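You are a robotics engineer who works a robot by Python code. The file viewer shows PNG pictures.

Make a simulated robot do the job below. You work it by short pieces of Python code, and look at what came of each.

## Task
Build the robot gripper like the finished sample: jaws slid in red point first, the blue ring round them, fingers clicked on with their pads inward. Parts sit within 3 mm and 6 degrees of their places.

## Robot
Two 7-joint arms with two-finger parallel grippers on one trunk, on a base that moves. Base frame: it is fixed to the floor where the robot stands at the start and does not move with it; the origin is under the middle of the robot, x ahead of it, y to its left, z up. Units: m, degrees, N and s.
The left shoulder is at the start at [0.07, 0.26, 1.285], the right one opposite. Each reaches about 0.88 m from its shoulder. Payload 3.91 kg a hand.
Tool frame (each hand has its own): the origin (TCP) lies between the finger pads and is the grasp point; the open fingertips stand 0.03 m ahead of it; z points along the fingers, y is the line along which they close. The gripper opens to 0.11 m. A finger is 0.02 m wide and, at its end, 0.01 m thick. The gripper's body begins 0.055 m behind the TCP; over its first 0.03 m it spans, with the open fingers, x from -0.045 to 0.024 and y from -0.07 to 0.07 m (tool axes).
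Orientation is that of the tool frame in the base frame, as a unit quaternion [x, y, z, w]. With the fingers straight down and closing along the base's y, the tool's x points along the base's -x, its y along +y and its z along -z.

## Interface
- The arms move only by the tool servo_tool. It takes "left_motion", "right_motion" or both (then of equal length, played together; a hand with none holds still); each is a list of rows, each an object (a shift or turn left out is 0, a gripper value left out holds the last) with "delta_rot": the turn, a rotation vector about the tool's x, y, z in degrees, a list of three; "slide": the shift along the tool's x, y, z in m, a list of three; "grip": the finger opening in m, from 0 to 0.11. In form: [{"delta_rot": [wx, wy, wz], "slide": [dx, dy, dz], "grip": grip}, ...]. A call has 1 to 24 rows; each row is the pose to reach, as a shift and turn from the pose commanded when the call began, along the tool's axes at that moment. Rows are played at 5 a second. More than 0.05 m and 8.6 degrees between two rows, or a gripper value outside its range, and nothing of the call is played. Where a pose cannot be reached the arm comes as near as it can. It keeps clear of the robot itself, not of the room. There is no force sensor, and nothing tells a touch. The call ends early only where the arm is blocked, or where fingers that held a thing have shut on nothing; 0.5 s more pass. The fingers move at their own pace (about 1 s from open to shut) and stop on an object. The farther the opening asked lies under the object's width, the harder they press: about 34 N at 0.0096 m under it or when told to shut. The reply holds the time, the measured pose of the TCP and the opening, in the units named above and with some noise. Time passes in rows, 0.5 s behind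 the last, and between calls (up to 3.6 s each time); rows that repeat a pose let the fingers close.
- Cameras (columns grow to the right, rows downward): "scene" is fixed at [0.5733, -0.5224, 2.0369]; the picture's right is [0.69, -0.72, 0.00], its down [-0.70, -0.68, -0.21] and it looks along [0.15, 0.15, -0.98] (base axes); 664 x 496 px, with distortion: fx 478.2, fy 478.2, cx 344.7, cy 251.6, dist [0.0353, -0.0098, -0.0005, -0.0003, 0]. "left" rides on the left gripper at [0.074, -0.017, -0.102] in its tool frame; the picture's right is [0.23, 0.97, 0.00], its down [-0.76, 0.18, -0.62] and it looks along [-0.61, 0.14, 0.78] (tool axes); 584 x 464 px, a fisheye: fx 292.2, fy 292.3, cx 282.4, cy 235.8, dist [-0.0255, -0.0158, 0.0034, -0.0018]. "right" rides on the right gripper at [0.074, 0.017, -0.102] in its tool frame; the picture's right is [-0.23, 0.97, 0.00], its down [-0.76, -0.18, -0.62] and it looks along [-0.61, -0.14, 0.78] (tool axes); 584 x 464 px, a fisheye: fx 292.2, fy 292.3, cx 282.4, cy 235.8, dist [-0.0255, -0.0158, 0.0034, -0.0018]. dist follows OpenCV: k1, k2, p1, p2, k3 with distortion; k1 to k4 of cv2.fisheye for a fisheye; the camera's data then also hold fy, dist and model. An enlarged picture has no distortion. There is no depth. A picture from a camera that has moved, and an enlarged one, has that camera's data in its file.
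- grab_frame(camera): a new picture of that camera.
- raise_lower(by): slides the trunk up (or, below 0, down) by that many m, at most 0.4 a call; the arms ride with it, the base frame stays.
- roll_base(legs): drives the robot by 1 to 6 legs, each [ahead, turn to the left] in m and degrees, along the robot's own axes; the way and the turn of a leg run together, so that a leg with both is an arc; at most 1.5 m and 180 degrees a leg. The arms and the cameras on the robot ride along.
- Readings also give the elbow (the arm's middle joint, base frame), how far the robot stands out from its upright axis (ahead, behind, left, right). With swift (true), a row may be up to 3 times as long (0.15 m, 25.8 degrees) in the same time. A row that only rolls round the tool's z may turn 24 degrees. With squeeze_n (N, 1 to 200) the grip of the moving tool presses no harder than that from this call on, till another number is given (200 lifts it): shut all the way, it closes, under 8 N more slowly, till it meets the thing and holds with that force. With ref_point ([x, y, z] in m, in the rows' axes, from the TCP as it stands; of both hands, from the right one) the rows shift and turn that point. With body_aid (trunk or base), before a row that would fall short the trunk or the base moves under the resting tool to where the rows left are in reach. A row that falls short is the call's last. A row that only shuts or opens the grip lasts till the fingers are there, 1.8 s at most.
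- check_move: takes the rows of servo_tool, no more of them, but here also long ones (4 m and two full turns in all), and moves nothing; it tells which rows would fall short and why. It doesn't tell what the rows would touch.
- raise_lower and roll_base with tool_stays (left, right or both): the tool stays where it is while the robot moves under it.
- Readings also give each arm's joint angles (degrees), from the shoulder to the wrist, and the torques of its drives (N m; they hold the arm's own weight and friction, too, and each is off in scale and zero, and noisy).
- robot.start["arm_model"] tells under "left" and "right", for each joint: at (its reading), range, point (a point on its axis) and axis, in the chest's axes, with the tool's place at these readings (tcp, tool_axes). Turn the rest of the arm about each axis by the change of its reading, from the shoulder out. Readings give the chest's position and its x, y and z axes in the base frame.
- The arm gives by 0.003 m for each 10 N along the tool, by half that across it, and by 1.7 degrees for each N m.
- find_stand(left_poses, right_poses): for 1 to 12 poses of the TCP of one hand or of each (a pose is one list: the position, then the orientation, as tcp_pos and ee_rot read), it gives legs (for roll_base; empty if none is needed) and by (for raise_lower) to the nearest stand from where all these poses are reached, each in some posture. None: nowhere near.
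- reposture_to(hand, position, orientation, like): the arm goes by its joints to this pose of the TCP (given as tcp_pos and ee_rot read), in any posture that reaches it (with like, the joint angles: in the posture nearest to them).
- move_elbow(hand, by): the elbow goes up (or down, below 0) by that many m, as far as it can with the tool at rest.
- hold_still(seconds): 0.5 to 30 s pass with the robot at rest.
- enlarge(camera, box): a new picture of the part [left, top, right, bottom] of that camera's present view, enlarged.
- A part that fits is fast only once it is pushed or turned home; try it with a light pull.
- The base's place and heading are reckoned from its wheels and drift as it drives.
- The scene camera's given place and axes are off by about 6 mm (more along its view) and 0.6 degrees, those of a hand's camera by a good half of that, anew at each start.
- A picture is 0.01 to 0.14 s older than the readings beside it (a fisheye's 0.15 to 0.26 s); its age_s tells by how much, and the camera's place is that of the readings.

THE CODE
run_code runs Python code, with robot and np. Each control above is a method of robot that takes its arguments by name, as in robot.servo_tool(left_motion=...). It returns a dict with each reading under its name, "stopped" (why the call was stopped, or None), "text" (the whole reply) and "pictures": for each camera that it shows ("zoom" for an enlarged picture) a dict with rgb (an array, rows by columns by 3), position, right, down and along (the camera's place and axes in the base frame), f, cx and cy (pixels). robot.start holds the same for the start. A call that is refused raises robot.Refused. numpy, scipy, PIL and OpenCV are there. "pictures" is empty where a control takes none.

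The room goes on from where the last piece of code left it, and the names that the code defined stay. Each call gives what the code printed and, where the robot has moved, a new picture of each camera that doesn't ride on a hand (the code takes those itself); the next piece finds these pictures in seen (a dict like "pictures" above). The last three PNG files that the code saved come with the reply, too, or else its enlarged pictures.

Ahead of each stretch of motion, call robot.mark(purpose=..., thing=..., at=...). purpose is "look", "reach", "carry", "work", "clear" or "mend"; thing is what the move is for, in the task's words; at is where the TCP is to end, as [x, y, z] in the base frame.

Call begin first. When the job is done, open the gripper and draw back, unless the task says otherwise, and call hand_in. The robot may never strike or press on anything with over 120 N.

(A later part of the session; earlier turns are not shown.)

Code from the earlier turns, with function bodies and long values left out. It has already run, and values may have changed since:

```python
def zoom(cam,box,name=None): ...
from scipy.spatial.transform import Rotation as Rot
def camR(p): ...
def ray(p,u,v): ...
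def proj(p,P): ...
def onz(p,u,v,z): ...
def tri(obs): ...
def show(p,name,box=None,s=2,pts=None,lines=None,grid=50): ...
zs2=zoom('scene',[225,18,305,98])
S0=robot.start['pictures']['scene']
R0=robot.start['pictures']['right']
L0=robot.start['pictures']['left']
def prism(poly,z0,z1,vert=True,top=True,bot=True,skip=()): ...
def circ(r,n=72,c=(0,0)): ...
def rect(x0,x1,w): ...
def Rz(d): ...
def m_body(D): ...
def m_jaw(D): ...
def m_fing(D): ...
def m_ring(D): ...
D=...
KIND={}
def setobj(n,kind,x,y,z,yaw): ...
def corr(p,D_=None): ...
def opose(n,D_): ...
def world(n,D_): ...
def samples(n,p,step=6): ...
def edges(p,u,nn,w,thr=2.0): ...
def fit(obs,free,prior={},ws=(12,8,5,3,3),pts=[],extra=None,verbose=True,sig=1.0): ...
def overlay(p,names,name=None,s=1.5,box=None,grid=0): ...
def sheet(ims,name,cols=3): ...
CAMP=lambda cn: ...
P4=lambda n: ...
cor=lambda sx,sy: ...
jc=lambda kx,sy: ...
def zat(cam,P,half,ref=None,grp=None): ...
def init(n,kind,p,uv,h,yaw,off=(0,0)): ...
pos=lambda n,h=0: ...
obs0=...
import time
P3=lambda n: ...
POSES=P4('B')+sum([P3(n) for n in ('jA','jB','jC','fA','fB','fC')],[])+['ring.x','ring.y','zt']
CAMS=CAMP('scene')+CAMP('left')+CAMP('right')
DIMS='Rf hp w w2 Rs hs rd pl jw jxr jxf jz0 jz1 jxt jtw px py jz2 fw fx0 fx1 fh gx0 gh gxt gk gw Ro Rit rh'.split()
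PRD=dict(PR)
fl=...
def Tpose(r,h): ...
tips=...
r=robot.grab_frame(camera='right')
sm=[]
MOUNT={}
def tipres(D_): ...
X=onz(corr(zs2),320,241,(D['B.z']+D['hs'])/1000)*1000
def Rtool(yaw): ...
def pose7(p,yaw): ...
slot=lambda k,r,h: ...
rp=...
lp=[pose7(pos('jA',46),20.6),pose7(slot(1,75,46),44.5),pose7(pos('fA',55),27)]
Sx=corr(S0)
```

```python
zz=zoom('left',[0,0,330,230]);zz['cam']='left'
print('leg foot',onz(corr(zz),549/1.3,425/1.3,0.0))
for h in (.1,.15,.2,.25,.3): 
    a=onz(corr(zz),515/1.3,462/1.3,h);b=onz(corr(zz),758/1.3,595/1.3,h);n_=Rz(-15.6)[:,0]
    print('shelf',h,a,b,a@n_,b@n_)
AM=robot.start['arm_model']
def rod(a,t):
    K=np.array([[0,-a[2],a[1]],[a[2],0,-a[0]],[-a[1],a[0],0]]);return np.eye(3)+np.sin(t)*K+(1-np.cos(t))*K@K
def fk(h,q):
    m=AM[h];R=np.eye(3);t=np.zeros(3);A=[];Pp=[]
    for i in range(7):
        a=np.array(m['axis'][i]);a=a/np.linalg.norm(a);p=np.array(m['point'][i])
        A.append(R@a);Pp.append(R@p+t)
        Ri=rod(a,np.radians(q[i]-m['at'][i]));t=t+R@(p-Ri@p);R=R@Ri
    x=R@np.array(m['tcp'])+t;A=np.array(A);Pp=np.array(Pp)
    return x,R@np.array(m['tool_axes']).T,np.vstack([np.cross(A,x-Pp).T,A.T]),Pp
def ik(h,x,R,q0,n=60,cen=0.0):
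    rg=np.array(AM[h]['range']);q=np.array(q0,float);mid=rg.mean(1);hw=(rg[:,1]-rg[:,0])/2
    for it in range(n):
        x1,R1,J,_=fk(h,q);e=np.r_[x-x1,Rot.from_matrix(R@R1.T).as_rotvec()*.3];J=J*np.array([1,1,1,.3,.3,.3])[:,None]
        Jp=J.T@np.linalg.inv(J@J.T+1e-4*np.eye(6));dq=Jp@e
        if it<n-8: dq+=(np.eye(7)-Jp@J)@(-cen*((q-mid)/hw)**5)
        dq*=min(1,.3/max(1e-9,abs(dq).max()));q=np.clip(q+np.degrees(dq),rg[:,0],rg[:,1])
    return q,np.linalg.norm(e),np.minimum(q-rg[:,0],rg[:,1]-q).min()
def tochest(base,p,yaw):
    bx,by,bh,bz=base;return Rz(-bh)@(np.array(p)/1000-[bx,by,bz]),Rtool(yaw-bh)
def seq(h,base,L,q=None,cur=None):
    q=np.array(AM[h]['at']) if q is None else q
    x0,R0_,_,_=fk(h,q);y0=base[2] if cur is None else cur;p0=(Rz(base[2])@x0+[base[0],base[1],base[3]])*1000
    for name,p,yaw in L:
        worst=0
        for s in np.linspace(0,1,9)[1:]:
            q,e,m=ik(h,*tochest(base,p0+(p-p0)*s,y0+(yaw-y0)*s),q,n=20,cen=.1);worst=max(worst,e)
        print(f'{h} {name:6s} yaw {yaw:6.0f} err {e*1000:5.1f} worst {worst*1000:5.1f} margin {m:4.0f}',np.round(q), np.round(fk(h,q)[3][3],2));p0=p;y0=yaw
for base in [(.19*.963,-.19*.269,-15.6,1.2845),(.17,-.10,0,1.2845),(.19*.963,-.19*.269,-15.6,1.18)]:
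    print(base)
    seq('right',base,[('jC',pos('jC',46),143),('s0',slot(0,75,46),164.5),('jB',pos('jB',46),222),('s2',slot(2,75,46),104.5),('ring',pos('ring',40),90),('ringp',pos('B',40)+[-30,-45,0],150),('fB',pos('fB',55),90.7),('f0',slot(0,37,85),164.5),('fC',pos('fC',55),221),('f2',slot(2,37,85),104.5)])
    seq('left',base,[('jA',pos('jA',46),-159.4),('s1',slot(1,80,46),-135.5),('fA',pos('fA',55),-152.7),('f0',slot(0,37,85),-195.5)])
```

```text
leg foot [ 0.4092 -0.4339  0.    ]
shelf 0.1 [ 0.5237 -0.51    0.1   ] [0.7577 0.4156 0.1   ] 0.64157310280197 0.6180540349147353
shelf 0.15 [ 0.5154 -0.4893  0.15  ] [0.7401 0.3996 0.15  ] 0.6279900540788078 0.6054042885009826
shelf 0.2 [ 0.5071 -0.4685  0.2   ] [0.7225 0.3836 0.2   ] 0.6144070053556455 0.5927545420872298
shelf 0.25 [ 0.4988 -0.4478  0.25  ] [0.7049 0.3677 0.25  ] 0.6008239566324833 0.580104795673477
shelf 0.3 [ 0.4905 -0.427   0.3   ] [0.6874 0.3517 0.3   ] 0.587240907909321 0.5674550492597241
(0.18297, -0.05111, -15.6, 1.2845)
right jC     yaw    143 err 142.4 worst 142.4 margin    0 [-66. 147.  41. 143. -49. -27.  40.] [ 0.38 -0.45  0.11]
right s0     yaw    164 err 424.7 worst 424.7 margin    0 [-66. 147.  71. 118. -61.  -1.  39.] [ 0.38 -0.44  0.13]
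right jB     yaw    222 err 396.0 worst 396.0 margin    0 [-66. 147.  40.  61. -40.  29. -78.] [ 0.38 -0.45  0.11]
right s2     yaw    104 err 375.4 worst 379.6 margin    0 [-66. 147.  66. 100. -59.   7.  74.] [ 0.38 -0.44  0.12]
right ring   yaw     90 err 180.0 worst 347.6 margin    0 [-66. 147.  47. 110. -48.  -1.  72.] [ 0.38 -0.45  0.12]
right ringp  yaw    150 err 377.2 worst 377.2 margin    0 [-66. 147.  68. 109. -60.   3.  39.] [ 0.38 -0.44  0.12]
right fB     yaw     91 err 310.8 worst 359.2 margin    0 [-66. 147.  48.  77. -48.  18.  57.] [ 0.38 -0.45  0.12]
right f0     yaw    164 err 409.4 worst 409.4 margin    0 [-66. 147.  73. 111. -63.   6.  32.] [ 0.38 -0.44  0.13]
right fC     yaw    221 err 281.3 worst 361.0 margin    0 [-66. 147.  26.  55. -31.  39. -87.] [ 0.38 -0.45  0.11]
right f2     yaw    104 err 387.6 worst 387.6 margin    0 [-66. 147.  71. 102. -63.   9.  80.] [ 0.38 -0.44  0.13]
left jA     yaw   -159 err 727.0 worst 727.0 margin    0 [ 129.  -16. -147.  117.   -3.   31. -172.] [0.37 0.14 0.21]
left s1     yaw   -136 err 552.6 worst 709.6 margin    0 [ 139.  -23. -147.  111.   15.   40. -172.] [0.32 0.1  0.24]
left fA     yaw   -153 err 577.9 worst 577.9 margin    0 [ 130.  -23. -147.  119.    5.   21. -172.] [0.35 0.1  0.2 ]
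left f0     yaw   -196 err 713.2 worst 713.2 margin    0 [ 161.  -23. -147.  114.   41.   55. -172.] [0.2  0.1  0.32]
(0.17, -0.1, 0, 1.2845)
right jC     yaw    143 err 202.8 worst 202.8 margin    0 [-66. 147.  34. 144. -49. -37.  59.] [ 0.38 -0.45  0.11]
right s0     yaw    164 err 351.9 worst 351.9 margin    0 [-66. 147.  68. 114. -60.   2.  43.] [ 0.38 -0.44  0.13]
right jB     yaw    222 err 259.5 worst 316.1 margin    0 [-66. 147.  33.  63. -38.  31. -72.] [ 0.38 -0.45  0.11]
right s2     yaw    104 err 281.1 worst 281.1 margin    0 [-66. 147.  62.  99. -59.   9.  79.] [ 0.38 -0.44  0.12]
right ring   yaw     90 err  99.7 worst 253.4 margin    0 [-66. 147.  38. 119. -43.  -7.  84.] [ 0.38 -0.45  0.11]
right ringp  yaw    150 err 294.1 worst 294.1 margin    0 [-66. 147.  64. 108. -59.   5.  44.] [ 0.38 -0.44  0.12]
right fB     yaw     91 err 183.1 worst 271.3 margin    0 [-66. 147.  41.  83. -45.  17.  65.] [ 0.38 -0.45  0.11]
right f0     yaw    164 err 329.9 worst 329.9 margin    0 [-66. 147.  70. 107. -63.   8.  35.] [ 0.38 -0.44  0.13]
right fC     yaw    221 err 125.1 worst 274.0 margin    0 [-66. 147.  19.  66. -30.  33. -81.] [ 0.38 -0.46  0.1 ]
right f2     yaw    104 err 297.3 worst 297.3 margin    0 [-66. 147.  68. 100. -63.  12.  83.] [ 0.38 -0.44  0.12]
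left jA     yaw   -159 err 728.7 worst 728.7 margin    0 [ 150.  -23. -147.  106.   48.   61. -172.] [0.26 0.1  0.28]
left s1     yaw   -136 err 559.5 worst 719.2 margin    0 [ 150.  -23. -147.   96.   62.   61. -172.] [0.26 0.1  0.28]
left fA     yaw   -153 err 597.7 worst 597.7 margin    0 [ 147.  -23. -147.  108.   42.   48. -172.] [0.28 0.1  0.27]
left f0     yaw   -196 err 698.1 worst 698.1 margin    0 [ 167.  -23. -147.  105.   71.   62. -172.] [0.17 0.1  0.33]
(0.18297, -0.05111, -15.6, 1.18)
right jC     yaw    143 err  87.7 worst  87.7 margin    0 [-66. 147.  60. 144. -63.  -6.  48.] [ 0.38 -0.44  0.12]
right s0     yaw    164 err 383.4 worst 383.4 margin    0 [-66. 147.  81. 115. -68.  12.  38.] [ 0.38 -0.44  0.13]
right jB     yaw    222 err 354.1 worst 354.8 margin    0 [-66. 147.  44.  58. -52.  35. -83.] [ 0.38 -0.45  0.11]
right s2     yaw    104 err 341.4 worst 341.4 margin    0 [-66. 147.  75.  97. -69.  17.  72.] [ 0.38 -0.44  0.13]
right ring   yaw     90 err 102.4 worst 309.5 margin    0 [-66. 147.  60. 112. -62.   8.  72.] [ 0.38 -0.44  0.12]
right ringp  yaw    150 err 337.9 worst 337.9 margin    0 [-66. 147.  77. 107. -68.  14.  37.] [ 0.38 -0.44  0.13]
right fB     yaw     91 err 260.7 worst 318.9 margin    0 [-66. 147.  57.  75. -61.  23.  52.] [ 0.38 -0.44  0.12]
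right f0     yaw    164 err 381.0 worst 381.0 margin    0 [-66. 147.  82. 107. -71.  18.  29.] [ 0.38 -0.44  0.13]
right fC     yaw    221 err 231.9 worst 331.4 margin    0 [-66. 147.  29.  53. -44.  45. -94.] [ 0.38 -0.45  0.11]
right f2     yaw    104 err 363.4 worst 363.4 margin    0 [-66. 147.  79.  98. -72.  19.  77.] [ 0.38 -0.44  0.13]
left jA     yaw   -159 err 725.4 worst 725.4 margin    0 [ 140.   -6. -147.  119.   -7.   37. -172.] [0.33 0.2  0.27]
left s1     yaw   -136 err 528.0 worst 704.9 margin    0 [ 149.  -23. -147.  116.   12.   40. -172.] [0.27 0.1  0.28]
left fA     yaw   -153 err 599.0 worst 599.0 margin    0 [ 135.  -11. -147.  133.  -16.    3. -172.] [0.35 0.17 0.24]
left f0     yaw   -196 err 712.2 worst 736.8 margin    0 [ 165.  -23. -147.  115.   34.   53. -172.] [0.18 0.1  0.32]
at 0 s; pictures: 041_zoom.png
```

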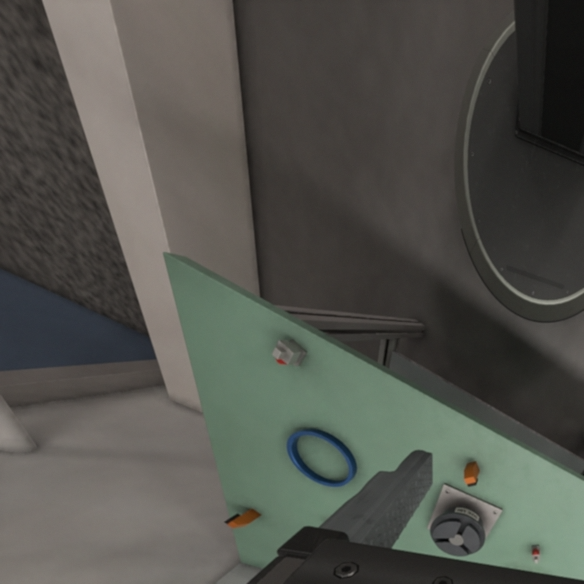

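```python
def ik(h,x,R,q0,n=60,cen=0.0):
    rg=np.array(AM[h]['range']);q=np.array(q0,float);mid=rg.mean(1);hw=(rg[:,1]-rg[:,0])/2
    for it in range(n):
        x1,R1,J,_=fk(h,q);e=np.r_[x-x1,Rot.from_matrix(R@R1.T).as_rotvec()*.3];J=J*np.array([1,1,1,.3,.3,.3])[:,None]
        act=np.ones(7)
        for k in range(3):
            Ja=J*act;Jp=Ja.T@np.linalg.inv(Ja@Ja.T+1e-4*np.eye(6));dq=Jp@e
            if it<n-6:
                g=np.exp(-(q-rg[:,0])/15)-np.exp(-(rg[:,1]-q)/15);dq+=act*((np.eye(7)-Jp@Ja)@(cen*g*act))
            dq*=min(1,.3/max(1e-9,abs(dq).max()));qn=q+np.degrees(dq)
            bad=((qn<rg[:,0])&(q<=rg[:,0]+1e-6))|((qn>rg[:,1])&(q>=rg[:,1]-1e-6))
            if not bad.any(): break
            act[bad]=0
        q=np.clip(qn,rg[:,0],rg[:,1])
    return q,np.linalg.norm(e),np.minimum(q-rg[:,0],rg[:,1]-q).min()
rng=np.random.default_rng(0)
def allsol(h,base,p,yaw,N=16):
    rg=np.array(AM[h]['range']);S=[]
    for i in range(N):
        q,e,m=ik(h,*tochest(base,p,yaw),rng.uniform(rg[:,0],rg[:,1]),n=60,cen=.4)
        if e<1e-3 and all(abs(q-s[1]).max()>40 for s in S): S.append((m,q))
    return sorted(S,key=lambda s:-s[0])
t0=time.time()
base=(.24*.963,-.24*.269,-15.6,1.2845)
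for h,L in (('right',[('jC',pos('jC',46),143),('s0',slot(0,75,46),164.5),('jB',pos('jB',46),222),('s2',slot(2,75,46),104.5),('s1',slot(1,75,46),224.5),('ring',pos('ring',40),90),('fC',pos('fC',55),221)]),('left',[('jA',pos('jA',46),-159.4),('s1',slot(1,80,46),-135.5),('fA',pos('fA',55),-152.7),('f0',slot(0,37,85),-195.5)])):
    for name,p,yaw in L:
        print(h,name)
        for m,q in allsol(h,base,p,yaw)[:3]: print('   ',round(m),np.round(q),np.round(fk(h,q)[3][3],2))
print(time.time()-t0)
```

```text
right jC
right s0
    0 [ 103.  -23. -110.   92.  -64.   11.   25.] [ 0.4  -0.09  0.07]
right jB
    13 [ 55. -10. -10.  43.  16. -99. 121.] [ 0.39 -0.19 -0.19]
right s2
    10 [ 103.  -13. -117.   83.  -62.   16.   67.] [ 0.43 -0.15  0.07]
right s1
right ring
    23 [  95.   21. -121.  114.  -61.   -8.   75.] [ 0.43 -0.37  0.01]
right fC
    19 [  90.   14. -128.   41.  -64.   28. -114.] [ 0.44 -0.33 -0.02]
    18 [ 90.  -5. 127.  40.  64.  28.  -9.] [ 0.45 -0.25 -0.02]
    8 [  52.    5.  -10.   52.   40. -107.   88.] [ 0.39 -0.28 -0.21]
left jA
    20 [  95.   47. -120.  112.  -64.   -6.    9.] [0.35 0.52 0.01]
    5 [103. -18. 134. 113.  48.  -3.  37.] [0.43 0.16 0.06]
left s1
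    22 [ 106.   25. -122.  112.  -62.    5.   53.] [0.41 0.4  0.08]
left fA
    9 [  97.    3. -123.  135.  -61.  -17.   78.] [0.45 0.25 0.03]
left f0
    17 [ 113.   16. -119.  127.  -59.    5.   17.] [0.42 0.34 0.13]
7.232225656509399
at 0 s; pictures: none, as the robot has not moved
```

```python
t0=time.time()
L=[('s0',slot(0,85,50)),('jB',pos('jB',46)),('s2',slot(2,85,50)),('jA',pos('jA',46)),('s1',slot(1,85,60)),('ring',pos('ring',40)+[30,0,0]),('fC',pos('fC',55)),('fA',pos('fA',55)),('top',slot(1,37,150))]
for h in AM: AM[h]['range7']=AM[h].get('range7',list(AM[h]['range'][6]))
AM['right']['range'][6]=[-720,720]
out=[]
for (bx,by) in [(.21,0),(.235,-.06),(.22,-.13)]:
  for hd in (0,15,30,45,60):
    for bz in (1.12,1.2,1.2845):
      for fam,q0 in (('A',AM['right']['at']),('B',[100,15,-120,80,-62,10,60])):
        ms=[]
        for name,p in L:
            q,e,m=ik('right',*tochest((bx,by,hd,bz),p,130),q0,n=40,cen=.4);ms.append(m if e<1e-3 else -e*1000)
        out.append((min(ms),bx,by,hd,bz,fam,np.round(ms)))
AM['right']['range'][6]=AM['right']['range7']
out.sort(key=lambda o:-o[0])
for o in out[:25]: print(o[1:])
for o in [o for o in out if o[5]=='A'][:6]: print(o[1:])
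print(time.time()-t0)
for yaw in (143,-37):
  for bz in (1.2845,1.2,1.12):
    print('jC',yaw,bz)
    for m,q in allsol('right',(0,0,0,bz),pos('jC',46),yaw,30): print('   ',round(m),np.round(q),np.round(fk('right',q)[3][3],2))
```

```text
(0.21, 0, 15, 1.2845, 'B', array([13., 19., 20., 16., 23., 15., 16.,  8., 23.]))
(0.235, -0.06, 15, 1.2845, 'B', array([18., 19., 22.,  6., 24.,  8., 15., 14., 25.]))
(0.21, 0, 15, 1.2, 'B', array([10., 13., 19., 17., 23.,  6.,  5.,  1., 22.]))
(0.235, -0.06, 30, 1.2845, 'B', array([ 3., 15.,  8., 23., 22.,  1., 22.,  1., 18.]))
(0.22, -0.13, 30, 1.2845, 'B', array([17., 17., 18., 17., 23.,  0., 15., 14., 23.]))
(0.21, 0, 15, 1.12, 'B', array([11.,  8., 17., 17., 22.,  0.,  0.,  0., 20.]))
(0.235, -0.06, 15, 1.2, 'B', array([15., 14., 20.,  8., 24.,  0.,  4.,  7., 25.]))
(0.22, -0.13, 45, 1.2845, 'B', array([ 2., 18.,  4., 22., 19., -9., 33.,  1., 15.]))
(0.235, -0.06, 15, 1.12, 'B', array([ 16.,  10.,  21.,   8.,  24., -12.,   0.,   5.,  23.]))
(0.21, 0, 30, 1.2845, 'B', array([ -1.,  15.,  10.,  23.,  20.,  10.,  19., -14.,  15.]))
(0.21, 0, 0, 1.2, 'B', array([ 25.,  16.,  23., -28.,  17.,  16.,  13.,  15.,  24.]))
(0.21, 0, 0, 1.12, 'B', array([ 26.,  13.,  23., -34.,  16.,  14.,   8.,  13.,  22.]))
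(0.22, -0.13, 30, 1.2, 'B', array([ 14.,   8.,  15.,  18.,  22., -35.,  31.,   7.,  22.]))
(0.235, -0.06, 30, 1.2, 'B', array([  0.,   2.,   5.,  23.,  21., -36.,  32., -23.,  20.]))
(0.235, -0.06, 45, 1.2845, 'B', array([-40.,  28., -14.,  22.,  16.,   1.,  30., -42.,   3.]))
(0.22, -0.13, 60, 1.2845, 'B', array([-44.,  32., -25.,  21.,  12.,   0.,  18., -43.,   1.]))
(0.22, -0.13, 15, 1.12, 'B', array([ 24.,  13.,  24., -45.,  18.,   0.,   2.,  19.,  22.]))
(0.21, 0, 0, 1.2845, 'B', array([ 23.,  20.,  23., -48.,  17.,  20.,  19.,  22.,  24.]))
(0.21, 0, 30, 1.2, 'B', array([-16.,   1.,   7.,  22.,  18.,   3.,  31., -48.,  16.]))
(0.22, -0.13, 45, 1.2, 'B', array([ -1.,  27.,   0.,  21.,  18., -51.,  24., -24.,  16.]))
(0.22, -0.13, 30, 1.12, 'B', array([ 15.,   2.,  16.,  18.,  21., -52.,  24.,   5.,  20.]))
(0.235, -0.06, 0, 1.2, 'B', array([ 16.,  18.,  25., -54.,  10.,  13.,  14.,  13.,  16.]))
(0.22, -0.13, 15, 1.2845, 'B', array([ 20.,  20.,  24., -59.,  19.,  11.,  16.,  16.,  24.]))
(0.21, 0, 30, 1.12, 'B', array([ -9., -21.,   7.,  22.,  17.,   0.,  26., -59.,  13.]))
(0.22, -0.13, 15, 1.2, 'B', array([ 22.,  16.,  24., -61.,  19.,   2.,   8.,  17.,  24.]))
(0.22, -0.13, 45, 1.12, 'A', array([  0.,  24.,   2., -63.,   1., -66.,  15., -53.,   2.]))
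(0.22, -0.13, 60, 1.2845, 'A', array([-43.,  33., -15., -28.,  14.,  -1.,  21., -75.,   2.]))
(0.21, 0, 30, 1.12, 'A', array([-13.,  24.,   8., -75.,   0.,   0.,  25., -66.,   2.]))
(0.21, 0, 45, 1.2845, 'A', array([-53.,  40.,   1., -42.,  14.,  11.,  37., -78.,   2.]))
(0.22, -0.13, 45, 1.2, 'A', array([-10.,  32.,   1., -84.,   1., -51.,  23., -63.,   4.]))
(0.22, -0.13, 60, 1.2, 'A', array([-60.,  22., -31.,   2.,  12., -40.,  14., -85.,   4.]))
21.281441926956177
jC 143 1.2845
    19 [  95.   49. -121.  118.  -65.   -9.   12.] [ 0.34 -0.53  0.01]
    5 [103. -18. 134. 118.  48.  -7.  34.] [ 0.43 -0.17  0.06]
jC 143 1.2
    16 [ 111.   50. -124.  124.  -68.    1.   18.] [ 0.32 -0.53  0.08]
    7 [-57. 140.  32. 125. -48.   3.  19.] [ 0.33 -0.49  0.14]
    5 [117. -18. 134. 125.  47.   3.  29.] [ 0.41 -0.17  0.14]
jC 143 1.12
    14 [ 125.   49. -126.  127.  -70.   13.   20.] [ 0.3  -0.53  0.14]
    9 [-46. 138.  36. 127. -56.  14.  20.] [ 0.3  -0.5   0.19]
    5 [129. -18. 134. 127.  46.  14.  28.] [ 0.37 -0.16  0.22]
jC -37 1.2845
    5 [ 102.  -18.  133.  118.   49.   -7. -146.] [ 0.43 -0.16  0.06]
    5 [  97.   48. -125.  118.  -62.   -9. -167.] [ 0.34 -0.53  0.02]
jC -37 1.2
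    10 [ 111.   49. -125.  124.  -67.    1. -162.] [ 0.32 -0.53  0.08]
    7 [ -56.  140.   31.  125.  -47.    3. -161.] [ 0.33 -0.49  0.15]
    5 [ 116.  -18.  134.  125.   48.    3. -151.] [ 0.41 -0.16  0.14]
jC -37 1.12
    12 [ 125.   49. -127.  127.  -70.   13. -160.] [ 0.3  -0.53  0.14]
    9 [ -45.  138.   35.  127.  -55.   14. -160.] [ 0.3  -0.5   0.19]
    4 [ 129.  -19.  133.  127.   47.   14. -152.] [ 0.37 -0.16  0.21]
at 0 s; pictures: none, as the robot has not moved
```

```python
print('right wall foot',onz(corr(R0),171,185,0),onz(corr(R0),157,20,0),onz(corr(S0),510,418,0),onz(corr(S0),395,495,0))
q1,e,m=ik('right',*tochest((0,0,0,1.2845),pos('jC',135),143),[95,49,-121,118,-65,-9,12],cen=.4);print(q1,e,m)
q0=np.array(AM['right']['at'])
for s in np.linspace(0,1,7):
    x,R,_,Pp=fk('right',q0+(q1-q0)*s);print(x+[0,0,1.2845],R[:,2],Pp[3]+[0,0,1.2845])
base=(.22,0,0,1.2845)
seq('right',base,[('s0',slot(0,75,47),164.5),('jB',pos('jB',47),222),('s2',slot(2,75,47),104.5),('ring',pos('ring',40),120),('ringp',pos('B',45)+[-38,-38,0],134.5),('fB',pos('fB',55),90.7),('f0',slot(0,37,85),164.5),('fC',pos('fC',55),221),('f2',slot(2,37,85),104.5)],q=q1,cur=143)
seq('left',base,[('jAup',pos('jA',130),-159.4),('jA',pos('jA',46),-159.4),('s1',slot(1,80,46),-135.5),('s1in',slot(1,37,46),-135.5),('wait',np.array([620,250,1080.]),-152.7),('fA',pos('fA',55),-152.7),('f0',slot(0,37,85),-195.5)])
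```

```text
right wall foot [ 0.8679 -1.1699  0.    ] [ 0.0452 -0.9403  0.    ] [ 0.8684 -1.1693  0.    ] [ 0.3383 -1.0326  0.    ]
[ 111.4454   49.6713 -124.3845  124.3794  -67.7934    1.6361   17.8758] 6.912199013130375e-16 16.206555043715525
[ 0.4202 -0.473   1.18  ] [ 0.0002 -0.0003 -1.    ] [ 0.1913 -0.5411  1.509 ]
[ 0.3589 -0.5438  1.1424] [ 0.081   0.1062 -0.991 ] [ 0.0994 -0.5982  1.4544]
[ 0.3321 -0.5299  1.0659] [ 0.1123  0.2768 -0.9544] [ 0.0662 -0.6313  1.3635]
[ 0.3464 -0.4566  1.0027] [ 0.0762  0.4236 -0.9026] [ 0.0999 -0.6384  1.2807]
[ 0.3737 -0.3713  0.9767] [-0.0126  0.4527 -0.8916] [ 0.1801 -0.6211  1.2455]
[ 0.3975 -0.3229  0.9799] [-0.068   0.3079 -0.949 ] [ 0.2678 -0.5838  1.2763]
[ 0.4265 -0.3404  1.0109] [-0.  0. -1.] [ 0.3224 -0.5318  1.3651]
right s0     yaw    164 err   0.0 worst   0.0 margin   24 [ 106.    1. -117.  116.  -59.    3.   38.] [ 0.44 -0.24  0.09]
right jB     yaw    222 err   0.0 worst   0.0 margin   21 [  92.   26. -126.   53.  -61.   22. -100.] [ 0.42 -0.4  -0.01]
right s2     yaw    104 err   0.0 worst   0.0 margin   21 [ 104.   16. -118.  105.  -63.    7.   74.] [ 0.43 -0.34  0.07]
right ring   yaw    120 err   0.0 worst   0.0 margin   19 [  94.   52. -123.  125.  -64.  -14.   39.] [ 0.32 -0.54  0.  ]
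right ringp  yaw    134 err   0.0 worst   0.0 margin   24 [ 105.   10. -119.  115.  -60.    3.   58.] [ 0.44 -0.3   0.09]
right fB     yaw     91 err   0.0 worst   0.0 margin   22 [  96.   37. -121.   85.  -62.    7.   48.] [ 0.39 -0.47  0.02]
right f0     yaw    164 err   0.0 worst   0.0 margin   25 [ 111.    4. -117.  112.  -59.   11.   31.] [ 0.43 -0.26  0.12]
right fC     yaw    221 err   0.0 worst   0.0 margin   21 [  93.   45. -126.   55.  -63.   20. -116.] [ 0.36 -0.51 -0.  ]
right f2     yaw    104 err   0.0 worst   0.0 margin   21 [ 109.   11. -117.  106.  -63.   12.   80.] [ 0.43 -0.3   0.11]
left jAup   yaw   -159 err 344.8 worst 344.8 margin    0 [ 100.  -15. -147.   44.   84.  115. -172.] [0.43 0.14 0.04]
left jA     yaw   -159 err 371.7 worst 371.7 margin    0 [  90.  -15. -147.   36.   84.  115. -172.] [ 0.43  0.15 -0.02]
left s1     yaw   -136 err 209.4 worst 351.0 margin    0 [  89.  -23. -147.   20.   84.  115. -172.] [ 0.41  0.1  -0.03]
left s1in   yaw   -136 err 200.5 worst 208.0 margin    0 [  90.  -23. -147.   24.   84.  115. -172.] [ 0.41  0.1  -0.03]
left wait   yaw   -153 err 354.0 worst 354.0 margin    0 [ 117.   -1. -147.   75.   84.  115. -172.] [0.42 0.24 0.15]
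left fA     yaw   -153 err 299.1 worst 344.6 margin    0 [  87.  -23. -147.   42.   84.  115. -172.] [ 0.41  0.1  -0.04]
left f0     yaw   -196 err 421.7 worst 421.7 margin    0 [ 103.  -23. -147.   57.   84.  115. -172.] [0.41 0.1  0.05]
at 0 s; pictures: none, as the robot has not moved
```

```python
from scipy.interpolate import PchipInterpolator
CMD={'left':[np.array([385.6,30.3,1261.4]),Rtool(0),0.],'right':[np.array([420.2,-473,1180.]),Rtool(0),0.]}
GR={'left':.11,'right':.11}
LAST=[robot.start];NG=[0]
def rep(r,hs=('right',)):
    LAST[0]=r
    if r['stopped']: print('STOPPED',r['stopped'],r['text'][:600])
    for h in hs:
        R,t=Tpose(r,h)
        print('t',r['t'],h,t*1000,'err',t*1000-CMD[h][0],'rot err',np.round(Rot.from_matrix(R@CMD[h][1].T).as_rotvec(degrees=True),2),'w',r[h+'_width'],r[h+'_joint angles'],'tq',r[h+'_joint torques'],'chest',r['chest position'])
def mark(purpose,thing,p): robot.mark(purpose=purpose,thing=thing,at=[round(float(x)/1000,4) for x in p])
def frame(h):
    NG[0]+=1;g=f'g{NG[0]}';p=robot.grab_frame(camera=h)['pictures'][h];p['cam']=h;p['grp']=g
    for k in CAMP(g): D[k]=0.
    if h in MOUNT:
        Rm=np.array([[-.2275,-.7612,-.6073],[.9738,-.1790,-.1405],[0,-.6232,.782]]);tm=np.array([.074,.017,-.102])
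        R,t=Tpose(LAST[0],h);p['tool']=(R,t)
        print(g,'cam in tool by reading',R.T@(p['position']-t)*1000,np.round(Rot.from_matrix(MOUNT[h][0].T@R.T@camR(p)).as_rotvec(degrees=True),2))
    return p
def zobj(p,n,marg=8,minhalf=30):
    V=np.vstack([w[0] for w in world(n,D)][:-1] if KIND[n]=='body' else [w[0] for w in world(n,D)])
    if KIND[n]=='body': V=V[V[:,2]>D[n+'.z']/1000-.003]
    uv=proj(corr(p),V);c=(uv.min(0)+uv.max(0))/2;hf=max(minhalf,(uv.max(0)-uv.min(0)).max()/2+marg);H,W=p['rgb'].shape[:2]
    b=[max(0,c[0]-hf),max(0,c[1]-hf),min(W,c[0]+hf),min(H,c[1]+hf)]
    z=zoom(p['cam'],[int(round(x)) for x in b]);z['cam']=p['cam'];z['grp']=p['grp'];z['tool']=p.get('tool');return z
yaw=D['jC.a']+180;p=pos('jC',184)
mark('reach','jaw',pos('jC',47))
P=pose7(p,yaw)
r=robot.reposture_to(hand='right',position=P[:3],orientation=P[3:],like=[118,50,-125,126,-69,7,19])
CMD['right']=[p,Rtool(yaw),yaw];rep(r);print(r['text'])
F1=frame('right');z1=zobj(F1,'jC')
sheet([show(F1,None,s=1.5,grid=0),overlay(z1,['jC'])],'d1.png')
```

```text
t 5.1 right [ 427.  -341.2 1060.4] err [ 0.5354 -0.8301  0.4934] rot err [0.   0.   0.31] w 0.1105 [119.5, 49.7, -124.2, 126.2, -70.2, 8.6, 19.0] tq [15.48, -5.56, 8.88, -1.59, 0.04, -0.16, 0.06] chest [0.001, 0.0011, 1.2844]
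t: 5.1
left_tcp_pos: [0.3859, 0.0294, 1.2612]
left_ee_rot: [0.0, 1.0, 0.0, 0.0]
left_width: 0.11
left_joint angles: [133.6, 7.3, -94.7, 111.9, -72.6, 40.2, -160.9]
left_joint torques: [24.16, 6.4, 5.27, -4.29, -0.01, 0.07, -0.22]
left_elbow: [0.346, 0.2799, 1.5458]
right_tcp_pos: [0.427, -0.3412, 1.0604]
right_ee_rot: [0.949, -0.314, 0.0, 0.0]
right_width: 0.1105
right_joint angles: [119.5, 49.7, -124.2, 126.2, -70.2, 8.6, 19.0]
right_joint torques: [15.48, -5.56, 8.88, -1.59, 0.04, -0.16, 0.06]
right_elbow: [0.3105, -0.5323, 1.4016]
trunk travel left (down, up): [-0.795, 0.145]
robot x, y, heading: [0.0003, 0.002, 0.1]
stands out: [0.499, 0.284, 0.342, 0.611]
chest position: [0.001, 0.0011, 1.2844]
chest axes: [[1.0, 0.0, -0.0002], [0.0, 1.0, 0.0001], [0.0002, -0.0001, 1.0]]
g1 cam in tool by reading [  74.8621   17.7517 -101.4   ] [ 0.01 -0.25 -0.25]
at 5 s; pictures: scene, d1.png
```

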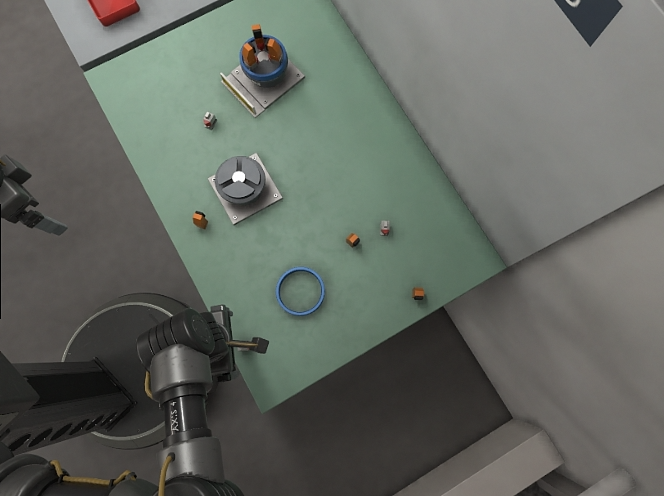

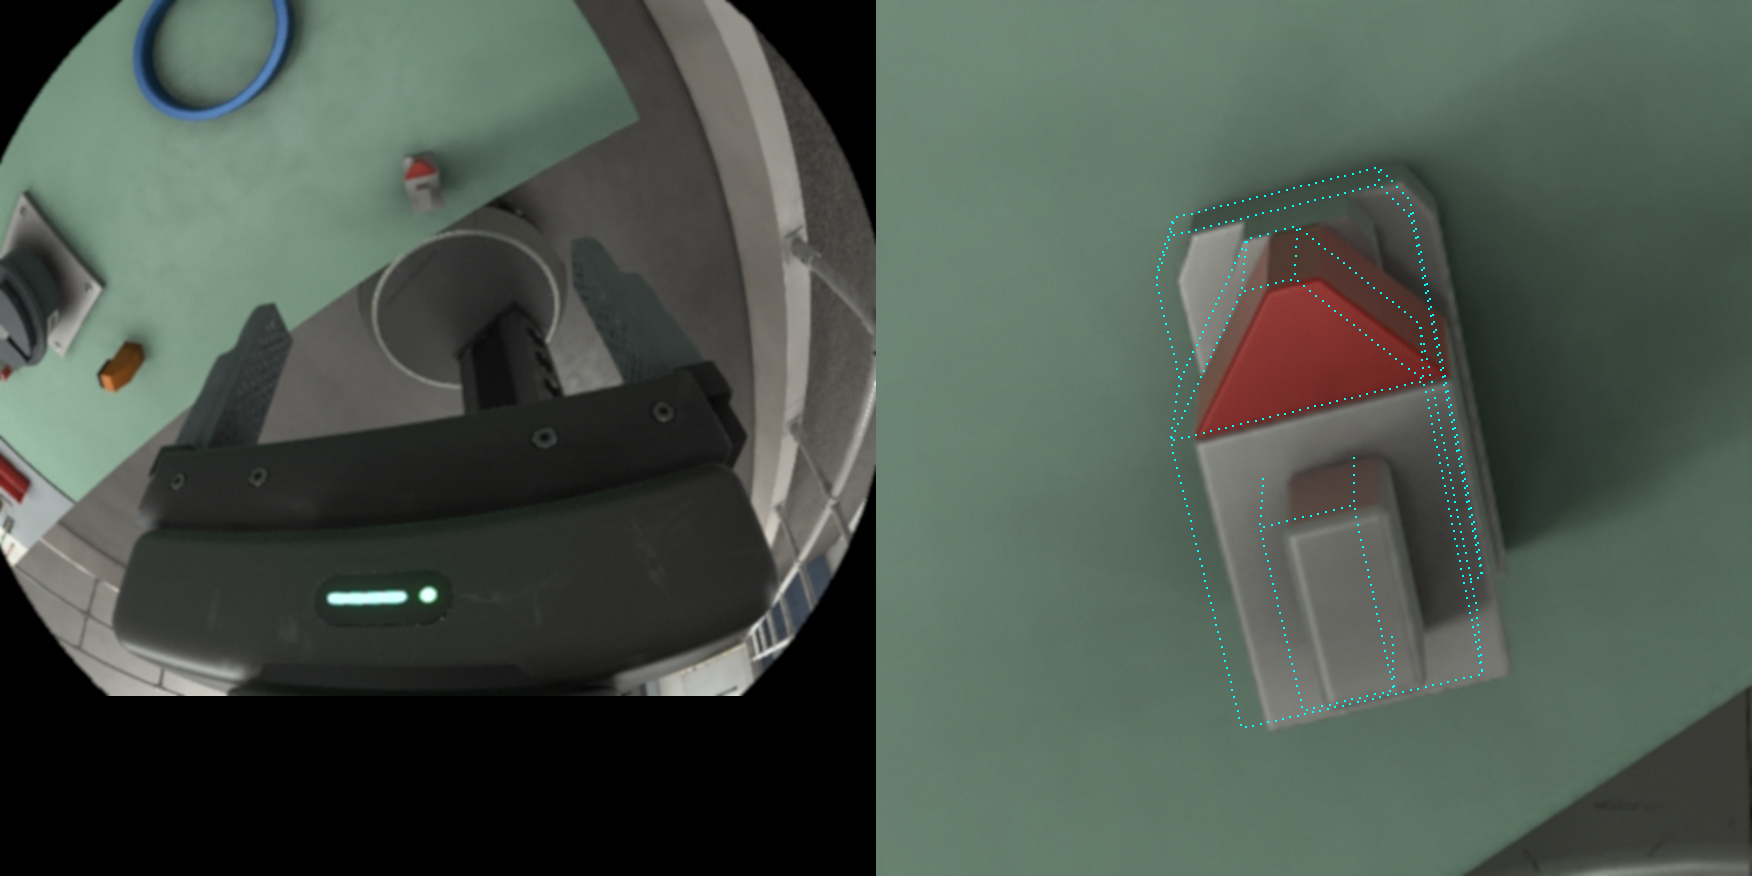

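```python
print(F1['position'],camR(F1))
print('by cmd',CMD['right'][1].T@(F1['position']*1000-CMD['right'][0]),CMD['right'][1].T@camR(F1))
for i in range(3):
    p_=robot.grab_frame(camera='right')['pictures']['right'];print(p_['position'],p_['right'])
Fl=frame('left');print(Fl['position'],camR(Fl))
z1r=zobj(F1,'ring');z1f=zobj(F1,'fA');z1b=zat('right',pos('B',-30),55,F1,F1['grp'])
GP=lambda g:{k:(0,.5 if '.t' in k else .1) for k in CAMP(g)}
for g in ('gL0','gR0'):
    for k in CAMP(g): D[k]=0.
for n,p in obs0:
    if p['cam']=='left':p['grp']='gL0'
    if p['cam']=='right':p['grp']='gR0'
obs1=[('jC',z1),('ring',z1r),('fA',z1f)]
fit([('jC',z1)],['g1.tx','g1.ty'],ws=(30,20,10,5),pts=[('jC',z1,jc('jxf',1),((1197-876)/1.5,443/1.5))]*30)
sheet([overlay(p,[n],s=1) for n,p in obs1+[('B',z1b)]],'e1.png',4)
fit(obs1,CAMP('g1'),{k:(0,3 if '.t' in k else .5) for k in CAMP('g1')},ws=(14,8,5,3),sig=2.5)
sheet([overlay(p,[n],s=1) for n,p in obs1+[('B',z1b)]],'e2.png',4)
```

```text
[ 0.4765 -0.4001  1.1618] [[-0.7635 -0.5064 -0.4009]
 [-0.6459  0.5956  0.4777]
 [-0.0031  0.6236 -0.7817]]
by cmd [  75.8823   17.6946 -101.8934] [[-0.2224 -0.7626 -0.6075]
 [ 0.975  -0.172  -0.1411]
 [ 0.0031 -0.6236  0.7817]]
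[ 0.4765 -0.4001  1.1618] [-0.7635 -0.6459 -0.0031]
[ 0.4765 -0.4001  1.1618] [-0.7635 -0.6459 -0.0031]
[ 0.4765 -0.4001  1.1618] [-0.7635 -0.6459 -0.0031]
g2 cam in tool by reading [  73.3  -17.4 -102.7] [0.02 0.01 0.02]
[0.3126 0.012  1.3639] [[-0.2267  0.7621  0.6065]
 [ 0.9739  0.178   0.1403]
 [-0.0011  0.6225 -0.7826]]
g1.tx=1.61(0.01), g1.ty=1.28(0.01)
[('jC', 'right', 476, 1.19)]
g1.tx=0.57(0.41), g1.ty=0.81(0.14), g1.tz=-2.82(0.20), g1.rx=0.11(0.03), g1.ry=0.07(0.08), g1.rz=-0.72(0.02)
[('jC', 'right', 465, 0.68), ('ring', 'right', 223, 0.21), ('fA', 'right', 166, 0.3)]
at 5 s; pictures: none, as the robot has not moved
```

```python
def mount(h):
    s=1 if h=='right' else -1;a=np.radians(13*s);b=np.radians(38.5)
    R=np.array([[-np.sin(a),np.cos(a),0],[-np.cos(b)*np.cos(a),-np.cos(b)*np.sin(a),-np.sin(b)],[-np.sin(b)*np.cos(a),-np.sin(b)*np.sin(a),np.cos(b)]]).T
    return R,np.array([.074,.0171*s,-.102])
MOUNT={h:mount(h) for h in ('left','right')}
def intool(p):
    q=dict(p);R,t=MOUNT[p['cam']];q['position']=t;q['right'],q['down'],q['along']=R.T;q['grp']=None;return q
def toolof(p,usegrp=True):
    R=camR(p);U,_,Vt=np.linalg.svd(R);R=U@Vt;t=np.array(p['position']);g=p.get('grp')
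    if g and usegrp:
        t=t+np.array([D[g+'.t'+a] for a in 'xyz'])/1000;R=Rot.from_rotvec([D[g+'.r'+a] for a in 'xyz'],degrees=True).as_matrix()@R
    Rm,tm=MOUNT[p['cam']];Rt=R@Rm.T;return Rt,(t-Rt@tm)*1000
def tipres(D_):
    r=[]
    for h,p,sy,uvs in tips:
        for sx,uv in zip((1,-1),uvs):
            r+=list((proj(corr(intool(p),D_),np.array([D_['tipx']+sx*D_['tipw'],sy*D_['tipy'],D_['tipz']])/1000)[0]-uv)/2.0)
    return r
GS=['gL0','gR0','g1']
GP=lambda g,st=.6,sr=.2:{k:(0,st if '.t' in k else sr) for k in CAMP(g)}
for g in GS: PRD.update(GP(g))
for h in ('left','right'):
    for a in 'xyz': PRD[h+'.t'+a]=(0,3)
fit(obs0+obs1,POSES+CAMS+DIMS+['tipw','tipz','tipx','tipy']+sum([CAMP(g) for g in GS],[]),PRD,ws=(4,3),sig=2.5,extra=tipres)
print(np.round(tipres(D),1))
Rt,tt=toolof(F1);print(tt,tt-CMD['right'][0],Rot.from_matrix(Rt@CMD['right'][1].T).as_rotvec(degrees=True))
sheet([overlay(p,[n],s=1.1) for n,p in obs1+[('B',z1b)]],'e3.png',2)
```

```text
B.x=694.80(0.73), B.y=-57.30(0.69), B.z=946.27(1.09), B.a=164.48(0.12), jA.x=758.98(1.00), jA.y=139.11(0.92), jA.a=-159.40(0.25), jB.x=866.42(0.84), jB.y=-379.71(0.85), jB.a=-138.12(0.30), jC.x=426.40(0.47), jC.y=-341.11(0.41), jC.a=-37.05(0.15), fA.x=557.51(0.66), fA.y=-48.37(0.58), fA.a=27.23(0.28), fB.x=784.24(0.73), fB.y=-345.69(0.73), fB.a=-89.37(0.41), fC.x=800.61(0.85), fC.y=-547.60(0.83), fC.a=-139.22(0.38), ring.x=608.52(0.57), ring.y=-343.58(0.52), zt=876.67(1.13), scene.tx=-1.87(1.34), scene.ty=5.11(1.08), scene.tz=3.65(1.49), scene.rx=0.28(0.04), scene.ry=0.18(0.07), scene.rz=-0.35(0.09), left.tx=0.59(0.45), left.ty=0.42(0.63), left.tz=3.63(0.90), left.rx=-0.08(0.15), left.ry=0.15(0.15), left.rz=-0.35(0.12), right.tx=0.21(0.34), right.ty=-0.61(0.59), right.tz=-4.65(0.87), right.rx=0.13(0.12), right.ry=0.02(0.11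), right.rz=0.26(0.11), Rf=60.19(0.10), hp=60.14(0.20), w=5.98(0.07), w2=8.09(0.38), Rs=50.01(0.09), hs=13.83(0.14), rd=15.20(0.15), pl=69.84(0.10), jw=9.89(0.03), jxr=-11.80(0.07), jxf=10.83(0.07), jz0=13.90(0.17), jz1=30.07(0.14), jxt=20.04(0.09), jtw=2.04(0.06), px=6.94(0.05), py=3.63(0.04), jz2=42.97(0.16), fw=10.59(0.04), fx0=-11.91(0.14), fx1=19.85(0.08), fh=6.13(0.14), gx0=-10.89(0.08), gh=51.96(0.15), gxt=-0.62(0.08), gk=33.84(0.35), gw=9.87(0.04), Ro=57.86(0.09), Rit=52.13(0.09), rh=18.15(0.16), tipw=9.62(0.14), tipz=29.99(0.67), tipx=0.07(0.28), tipy=55.07(0.28), gL0.tx=-0.07(0.55), gL0.ty=0.24(0.52), gL0.tz=0.27(0.49), gL0.rx=0.11(0.14), gL0.ry=-0.09(0.15), gL0.rz=0.09(0.13), gR0.tx=-0.07(0.53), gR0.ty=-0.22(0.51), gR0.tz=0.84(0.44), gR0.rx=-0.00(0.10), gR0.ry=0.10(0.12), gR0.rz=0.19(0.11), g1.tx=0.27(0.54), g1.ty=0.04(0.49), g1.tz=-1.07(0.43), g1.rx=-0.04(0.11), g1.ry=0.05(0.12), g1.rz=-0.51(0.11)
[('B', 'scene', 503, 0.58), ('B', 'left', 469, 0.2), ('B', 'left', 357, 0.16), ('B', 'right', 268, 0.36), ('jC', 'right', 272, 0.49), ('jC', 'left', 264, 0.65), ('jA', 'left', 196, 0.44), ('jA', 'right', 257, 0.47), ('fA', 'left', 139, 0.39), ('fA', 'right', 123, 0.46), ('fC', 'left', 122, 0.27), ('ring', 'scene', 341, 0.39), ('ring', 'left', 294, 0.42), ('ring', 'right', 228, 0.37), ('jA', 'scene', 280, 0.53), ('jB', 'scene', 308, 0.5), ('jC', 'scene', 315, 0.6), ('fA', 'scene', 164, 0.52), ('fB', 'scene', 136, 0.28), ('fC', 'scene', 136, 0.34), ('jC', 'right', 473, 0.51), ('ring', 'right', 224, 0.2), ('fA', 'right', 176, 0.26)]
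[-0.1  1.2  0.3 -0.3  0.3 -1.5 -0.7  0.6 -0.3  0.5  0.3  0.4  0.5  0.2  0.  -0.9]
[ 428.302  -341.3856 1058.8484] [ 1.8374 -1.0157 -1.0582] [ 0.1387 -0.0311 -0.3563]
at 5 s; pictures: e3.png
```

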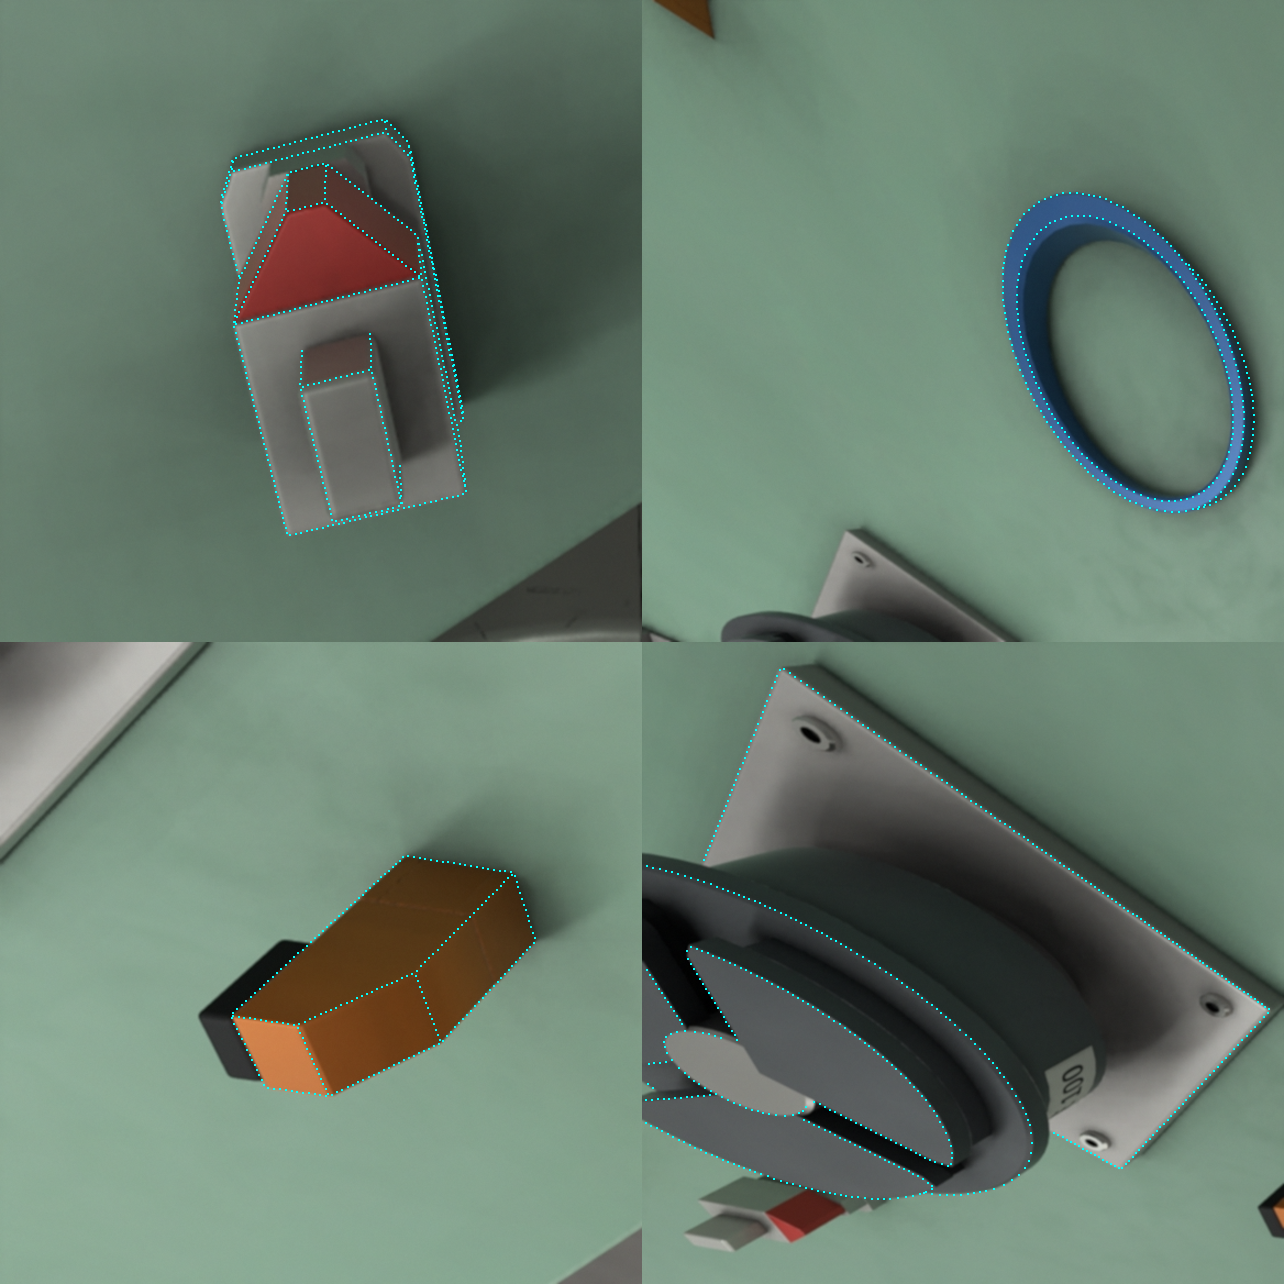

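```python
def plan(h,wps,n=None,grip=None,vmax=42,wmax=7.8,gspan=(0,.7)):
    p0,R0_,y0=CMD[h]
    Pw=np.array([np.r_[p0,y0]]+[np.r_[p,y] for p,y in wps])
    seg=np.maximum(np.maximum(np.linalg.norm(np.diff(Pw[:,:3],axis=0),axis=1)/vmax,abs(np.diff(Pw[:,3]))/wmax),1e-3)
    s=np.r_[0,np.cumsum(seg)];f=PchipInterpolator(s,Pw);ss=np.linspace(0,s[-1],600);Q=f(ss)
    c=np.r_[0,np.cumsum(np.maximum(np.linalg.norm(np.diff(Q[:,:3],axis=0),axis=1)/vmax,abs(np.diff(Q[:,3]))/wmax)+1e-9)]
    n=max(n or 0,int(np.ceil(c[-1]+2)))
    v=np.minimum(1,np.minimum(np.arange(1,n+1),np.arange(n,0,-1))/3);u=np.cumsum(v)/v.sum()*c[-1]
    Q=f(np.interp(u,c,ss));out=[]
    for i,q in enumerate(Q):
        g=None
        if grip is not None and (i+1)/n>gspan[0]: g=GR[h]+(grip-GR[h])*min(1,((i+1)/n-gspan[0])/(gspan[1]-gspan[0]))
        out.append((q[:3],q[3],g))
    return out
TILT={'left':np.eye(3),'right':np.eye(3)}
def torows(h,pl):
    p0,R0_,_=CMD[h];rows=[]
    for p,y,g in pl:
        row={'slide':[float(x) for x in R0_.T@(p-p0)/1000],'delta_rot':[float(x) for x in Rot.from_matrix(R0_.T@TILT[h]@Rtool(y)).as_rotvec(degrees=True)]}
        if g is not None: row['grip']=float(g)
        rows.append(row)
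    return rows
def play(check=True,**pls):
    kw={k:pls.pop(k) for k in list(pls) if k not in CMD};N=len(next(iter(pls.values())));k=-(-N//24);m=-(-N//k)
    for i in range(0,N,m):
        a={h+'_motion':torows(h,pl[i:i+m]) for h,pl in pls.items()}
        if check:
            c=robot.check_move(**a)
            if check=='only': print(c);return
            if 'short' in c['text'] and 'no row' not in c['text'].lower(): raise RuntimeError(c['text'])
        r=robot.servo_tool(**a,**kw)
        for h,pl in pls.items():
            p,y,g=pl[i:i+m][-1];CMD[h]=[np.array(p),TILT[h]@Rtool(y),y]
            gs=[g for _,_,g in pl[i:i+m] if g is not None]
            if gs: GR[h]=gs[-1]
        rep(r,tuple(pls))
        if r['stopped']: raise RuntimeError('stopped')
    return r
OFF={'right':np.array([1.3,-.7,-.8]),'left':np.zeros(3)}
tgt=pos('jC',47)+Rz(D['jC.a'])@[-.5,0,0]-OFF['right']
pl=plan('right',[(tgt,D['jC.a']+180+.3)],n=8,grip=.04)
play(check='only',right=pl)
r=play(check=False,right=pl)
F2=frame('right');z2=zobj(F2,'jC',25)
sheet([show(F2,None,s=1.5,grid=0),overlay(z2,['jC'])],'d2.png')
```

```text
{'stopped': None, 'text': 'every row is in reach', 'every row is in reach': '', 'pictures': {}}
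t 7.2 right [ 423.4 -339.4  922.6] err [-1.3058  0.7039 -1.8654] rot err [-0.29 -0.15  0.02] w 0.0402 [97.3, 48.2, -124.5, 118.5, -62.2, -9.2, 13.3] tq [16.24, -0.59, 8.44, 0.27, -0.03, -0.14, -0.08] chest [0.0003, -0.0002, 1.2851]
g3 cam in tool by reading [  75.528    17.0257 -100.6765] [-0.13 -0.09  0.14]
at 7 s; pictures: scene, d2.png
```

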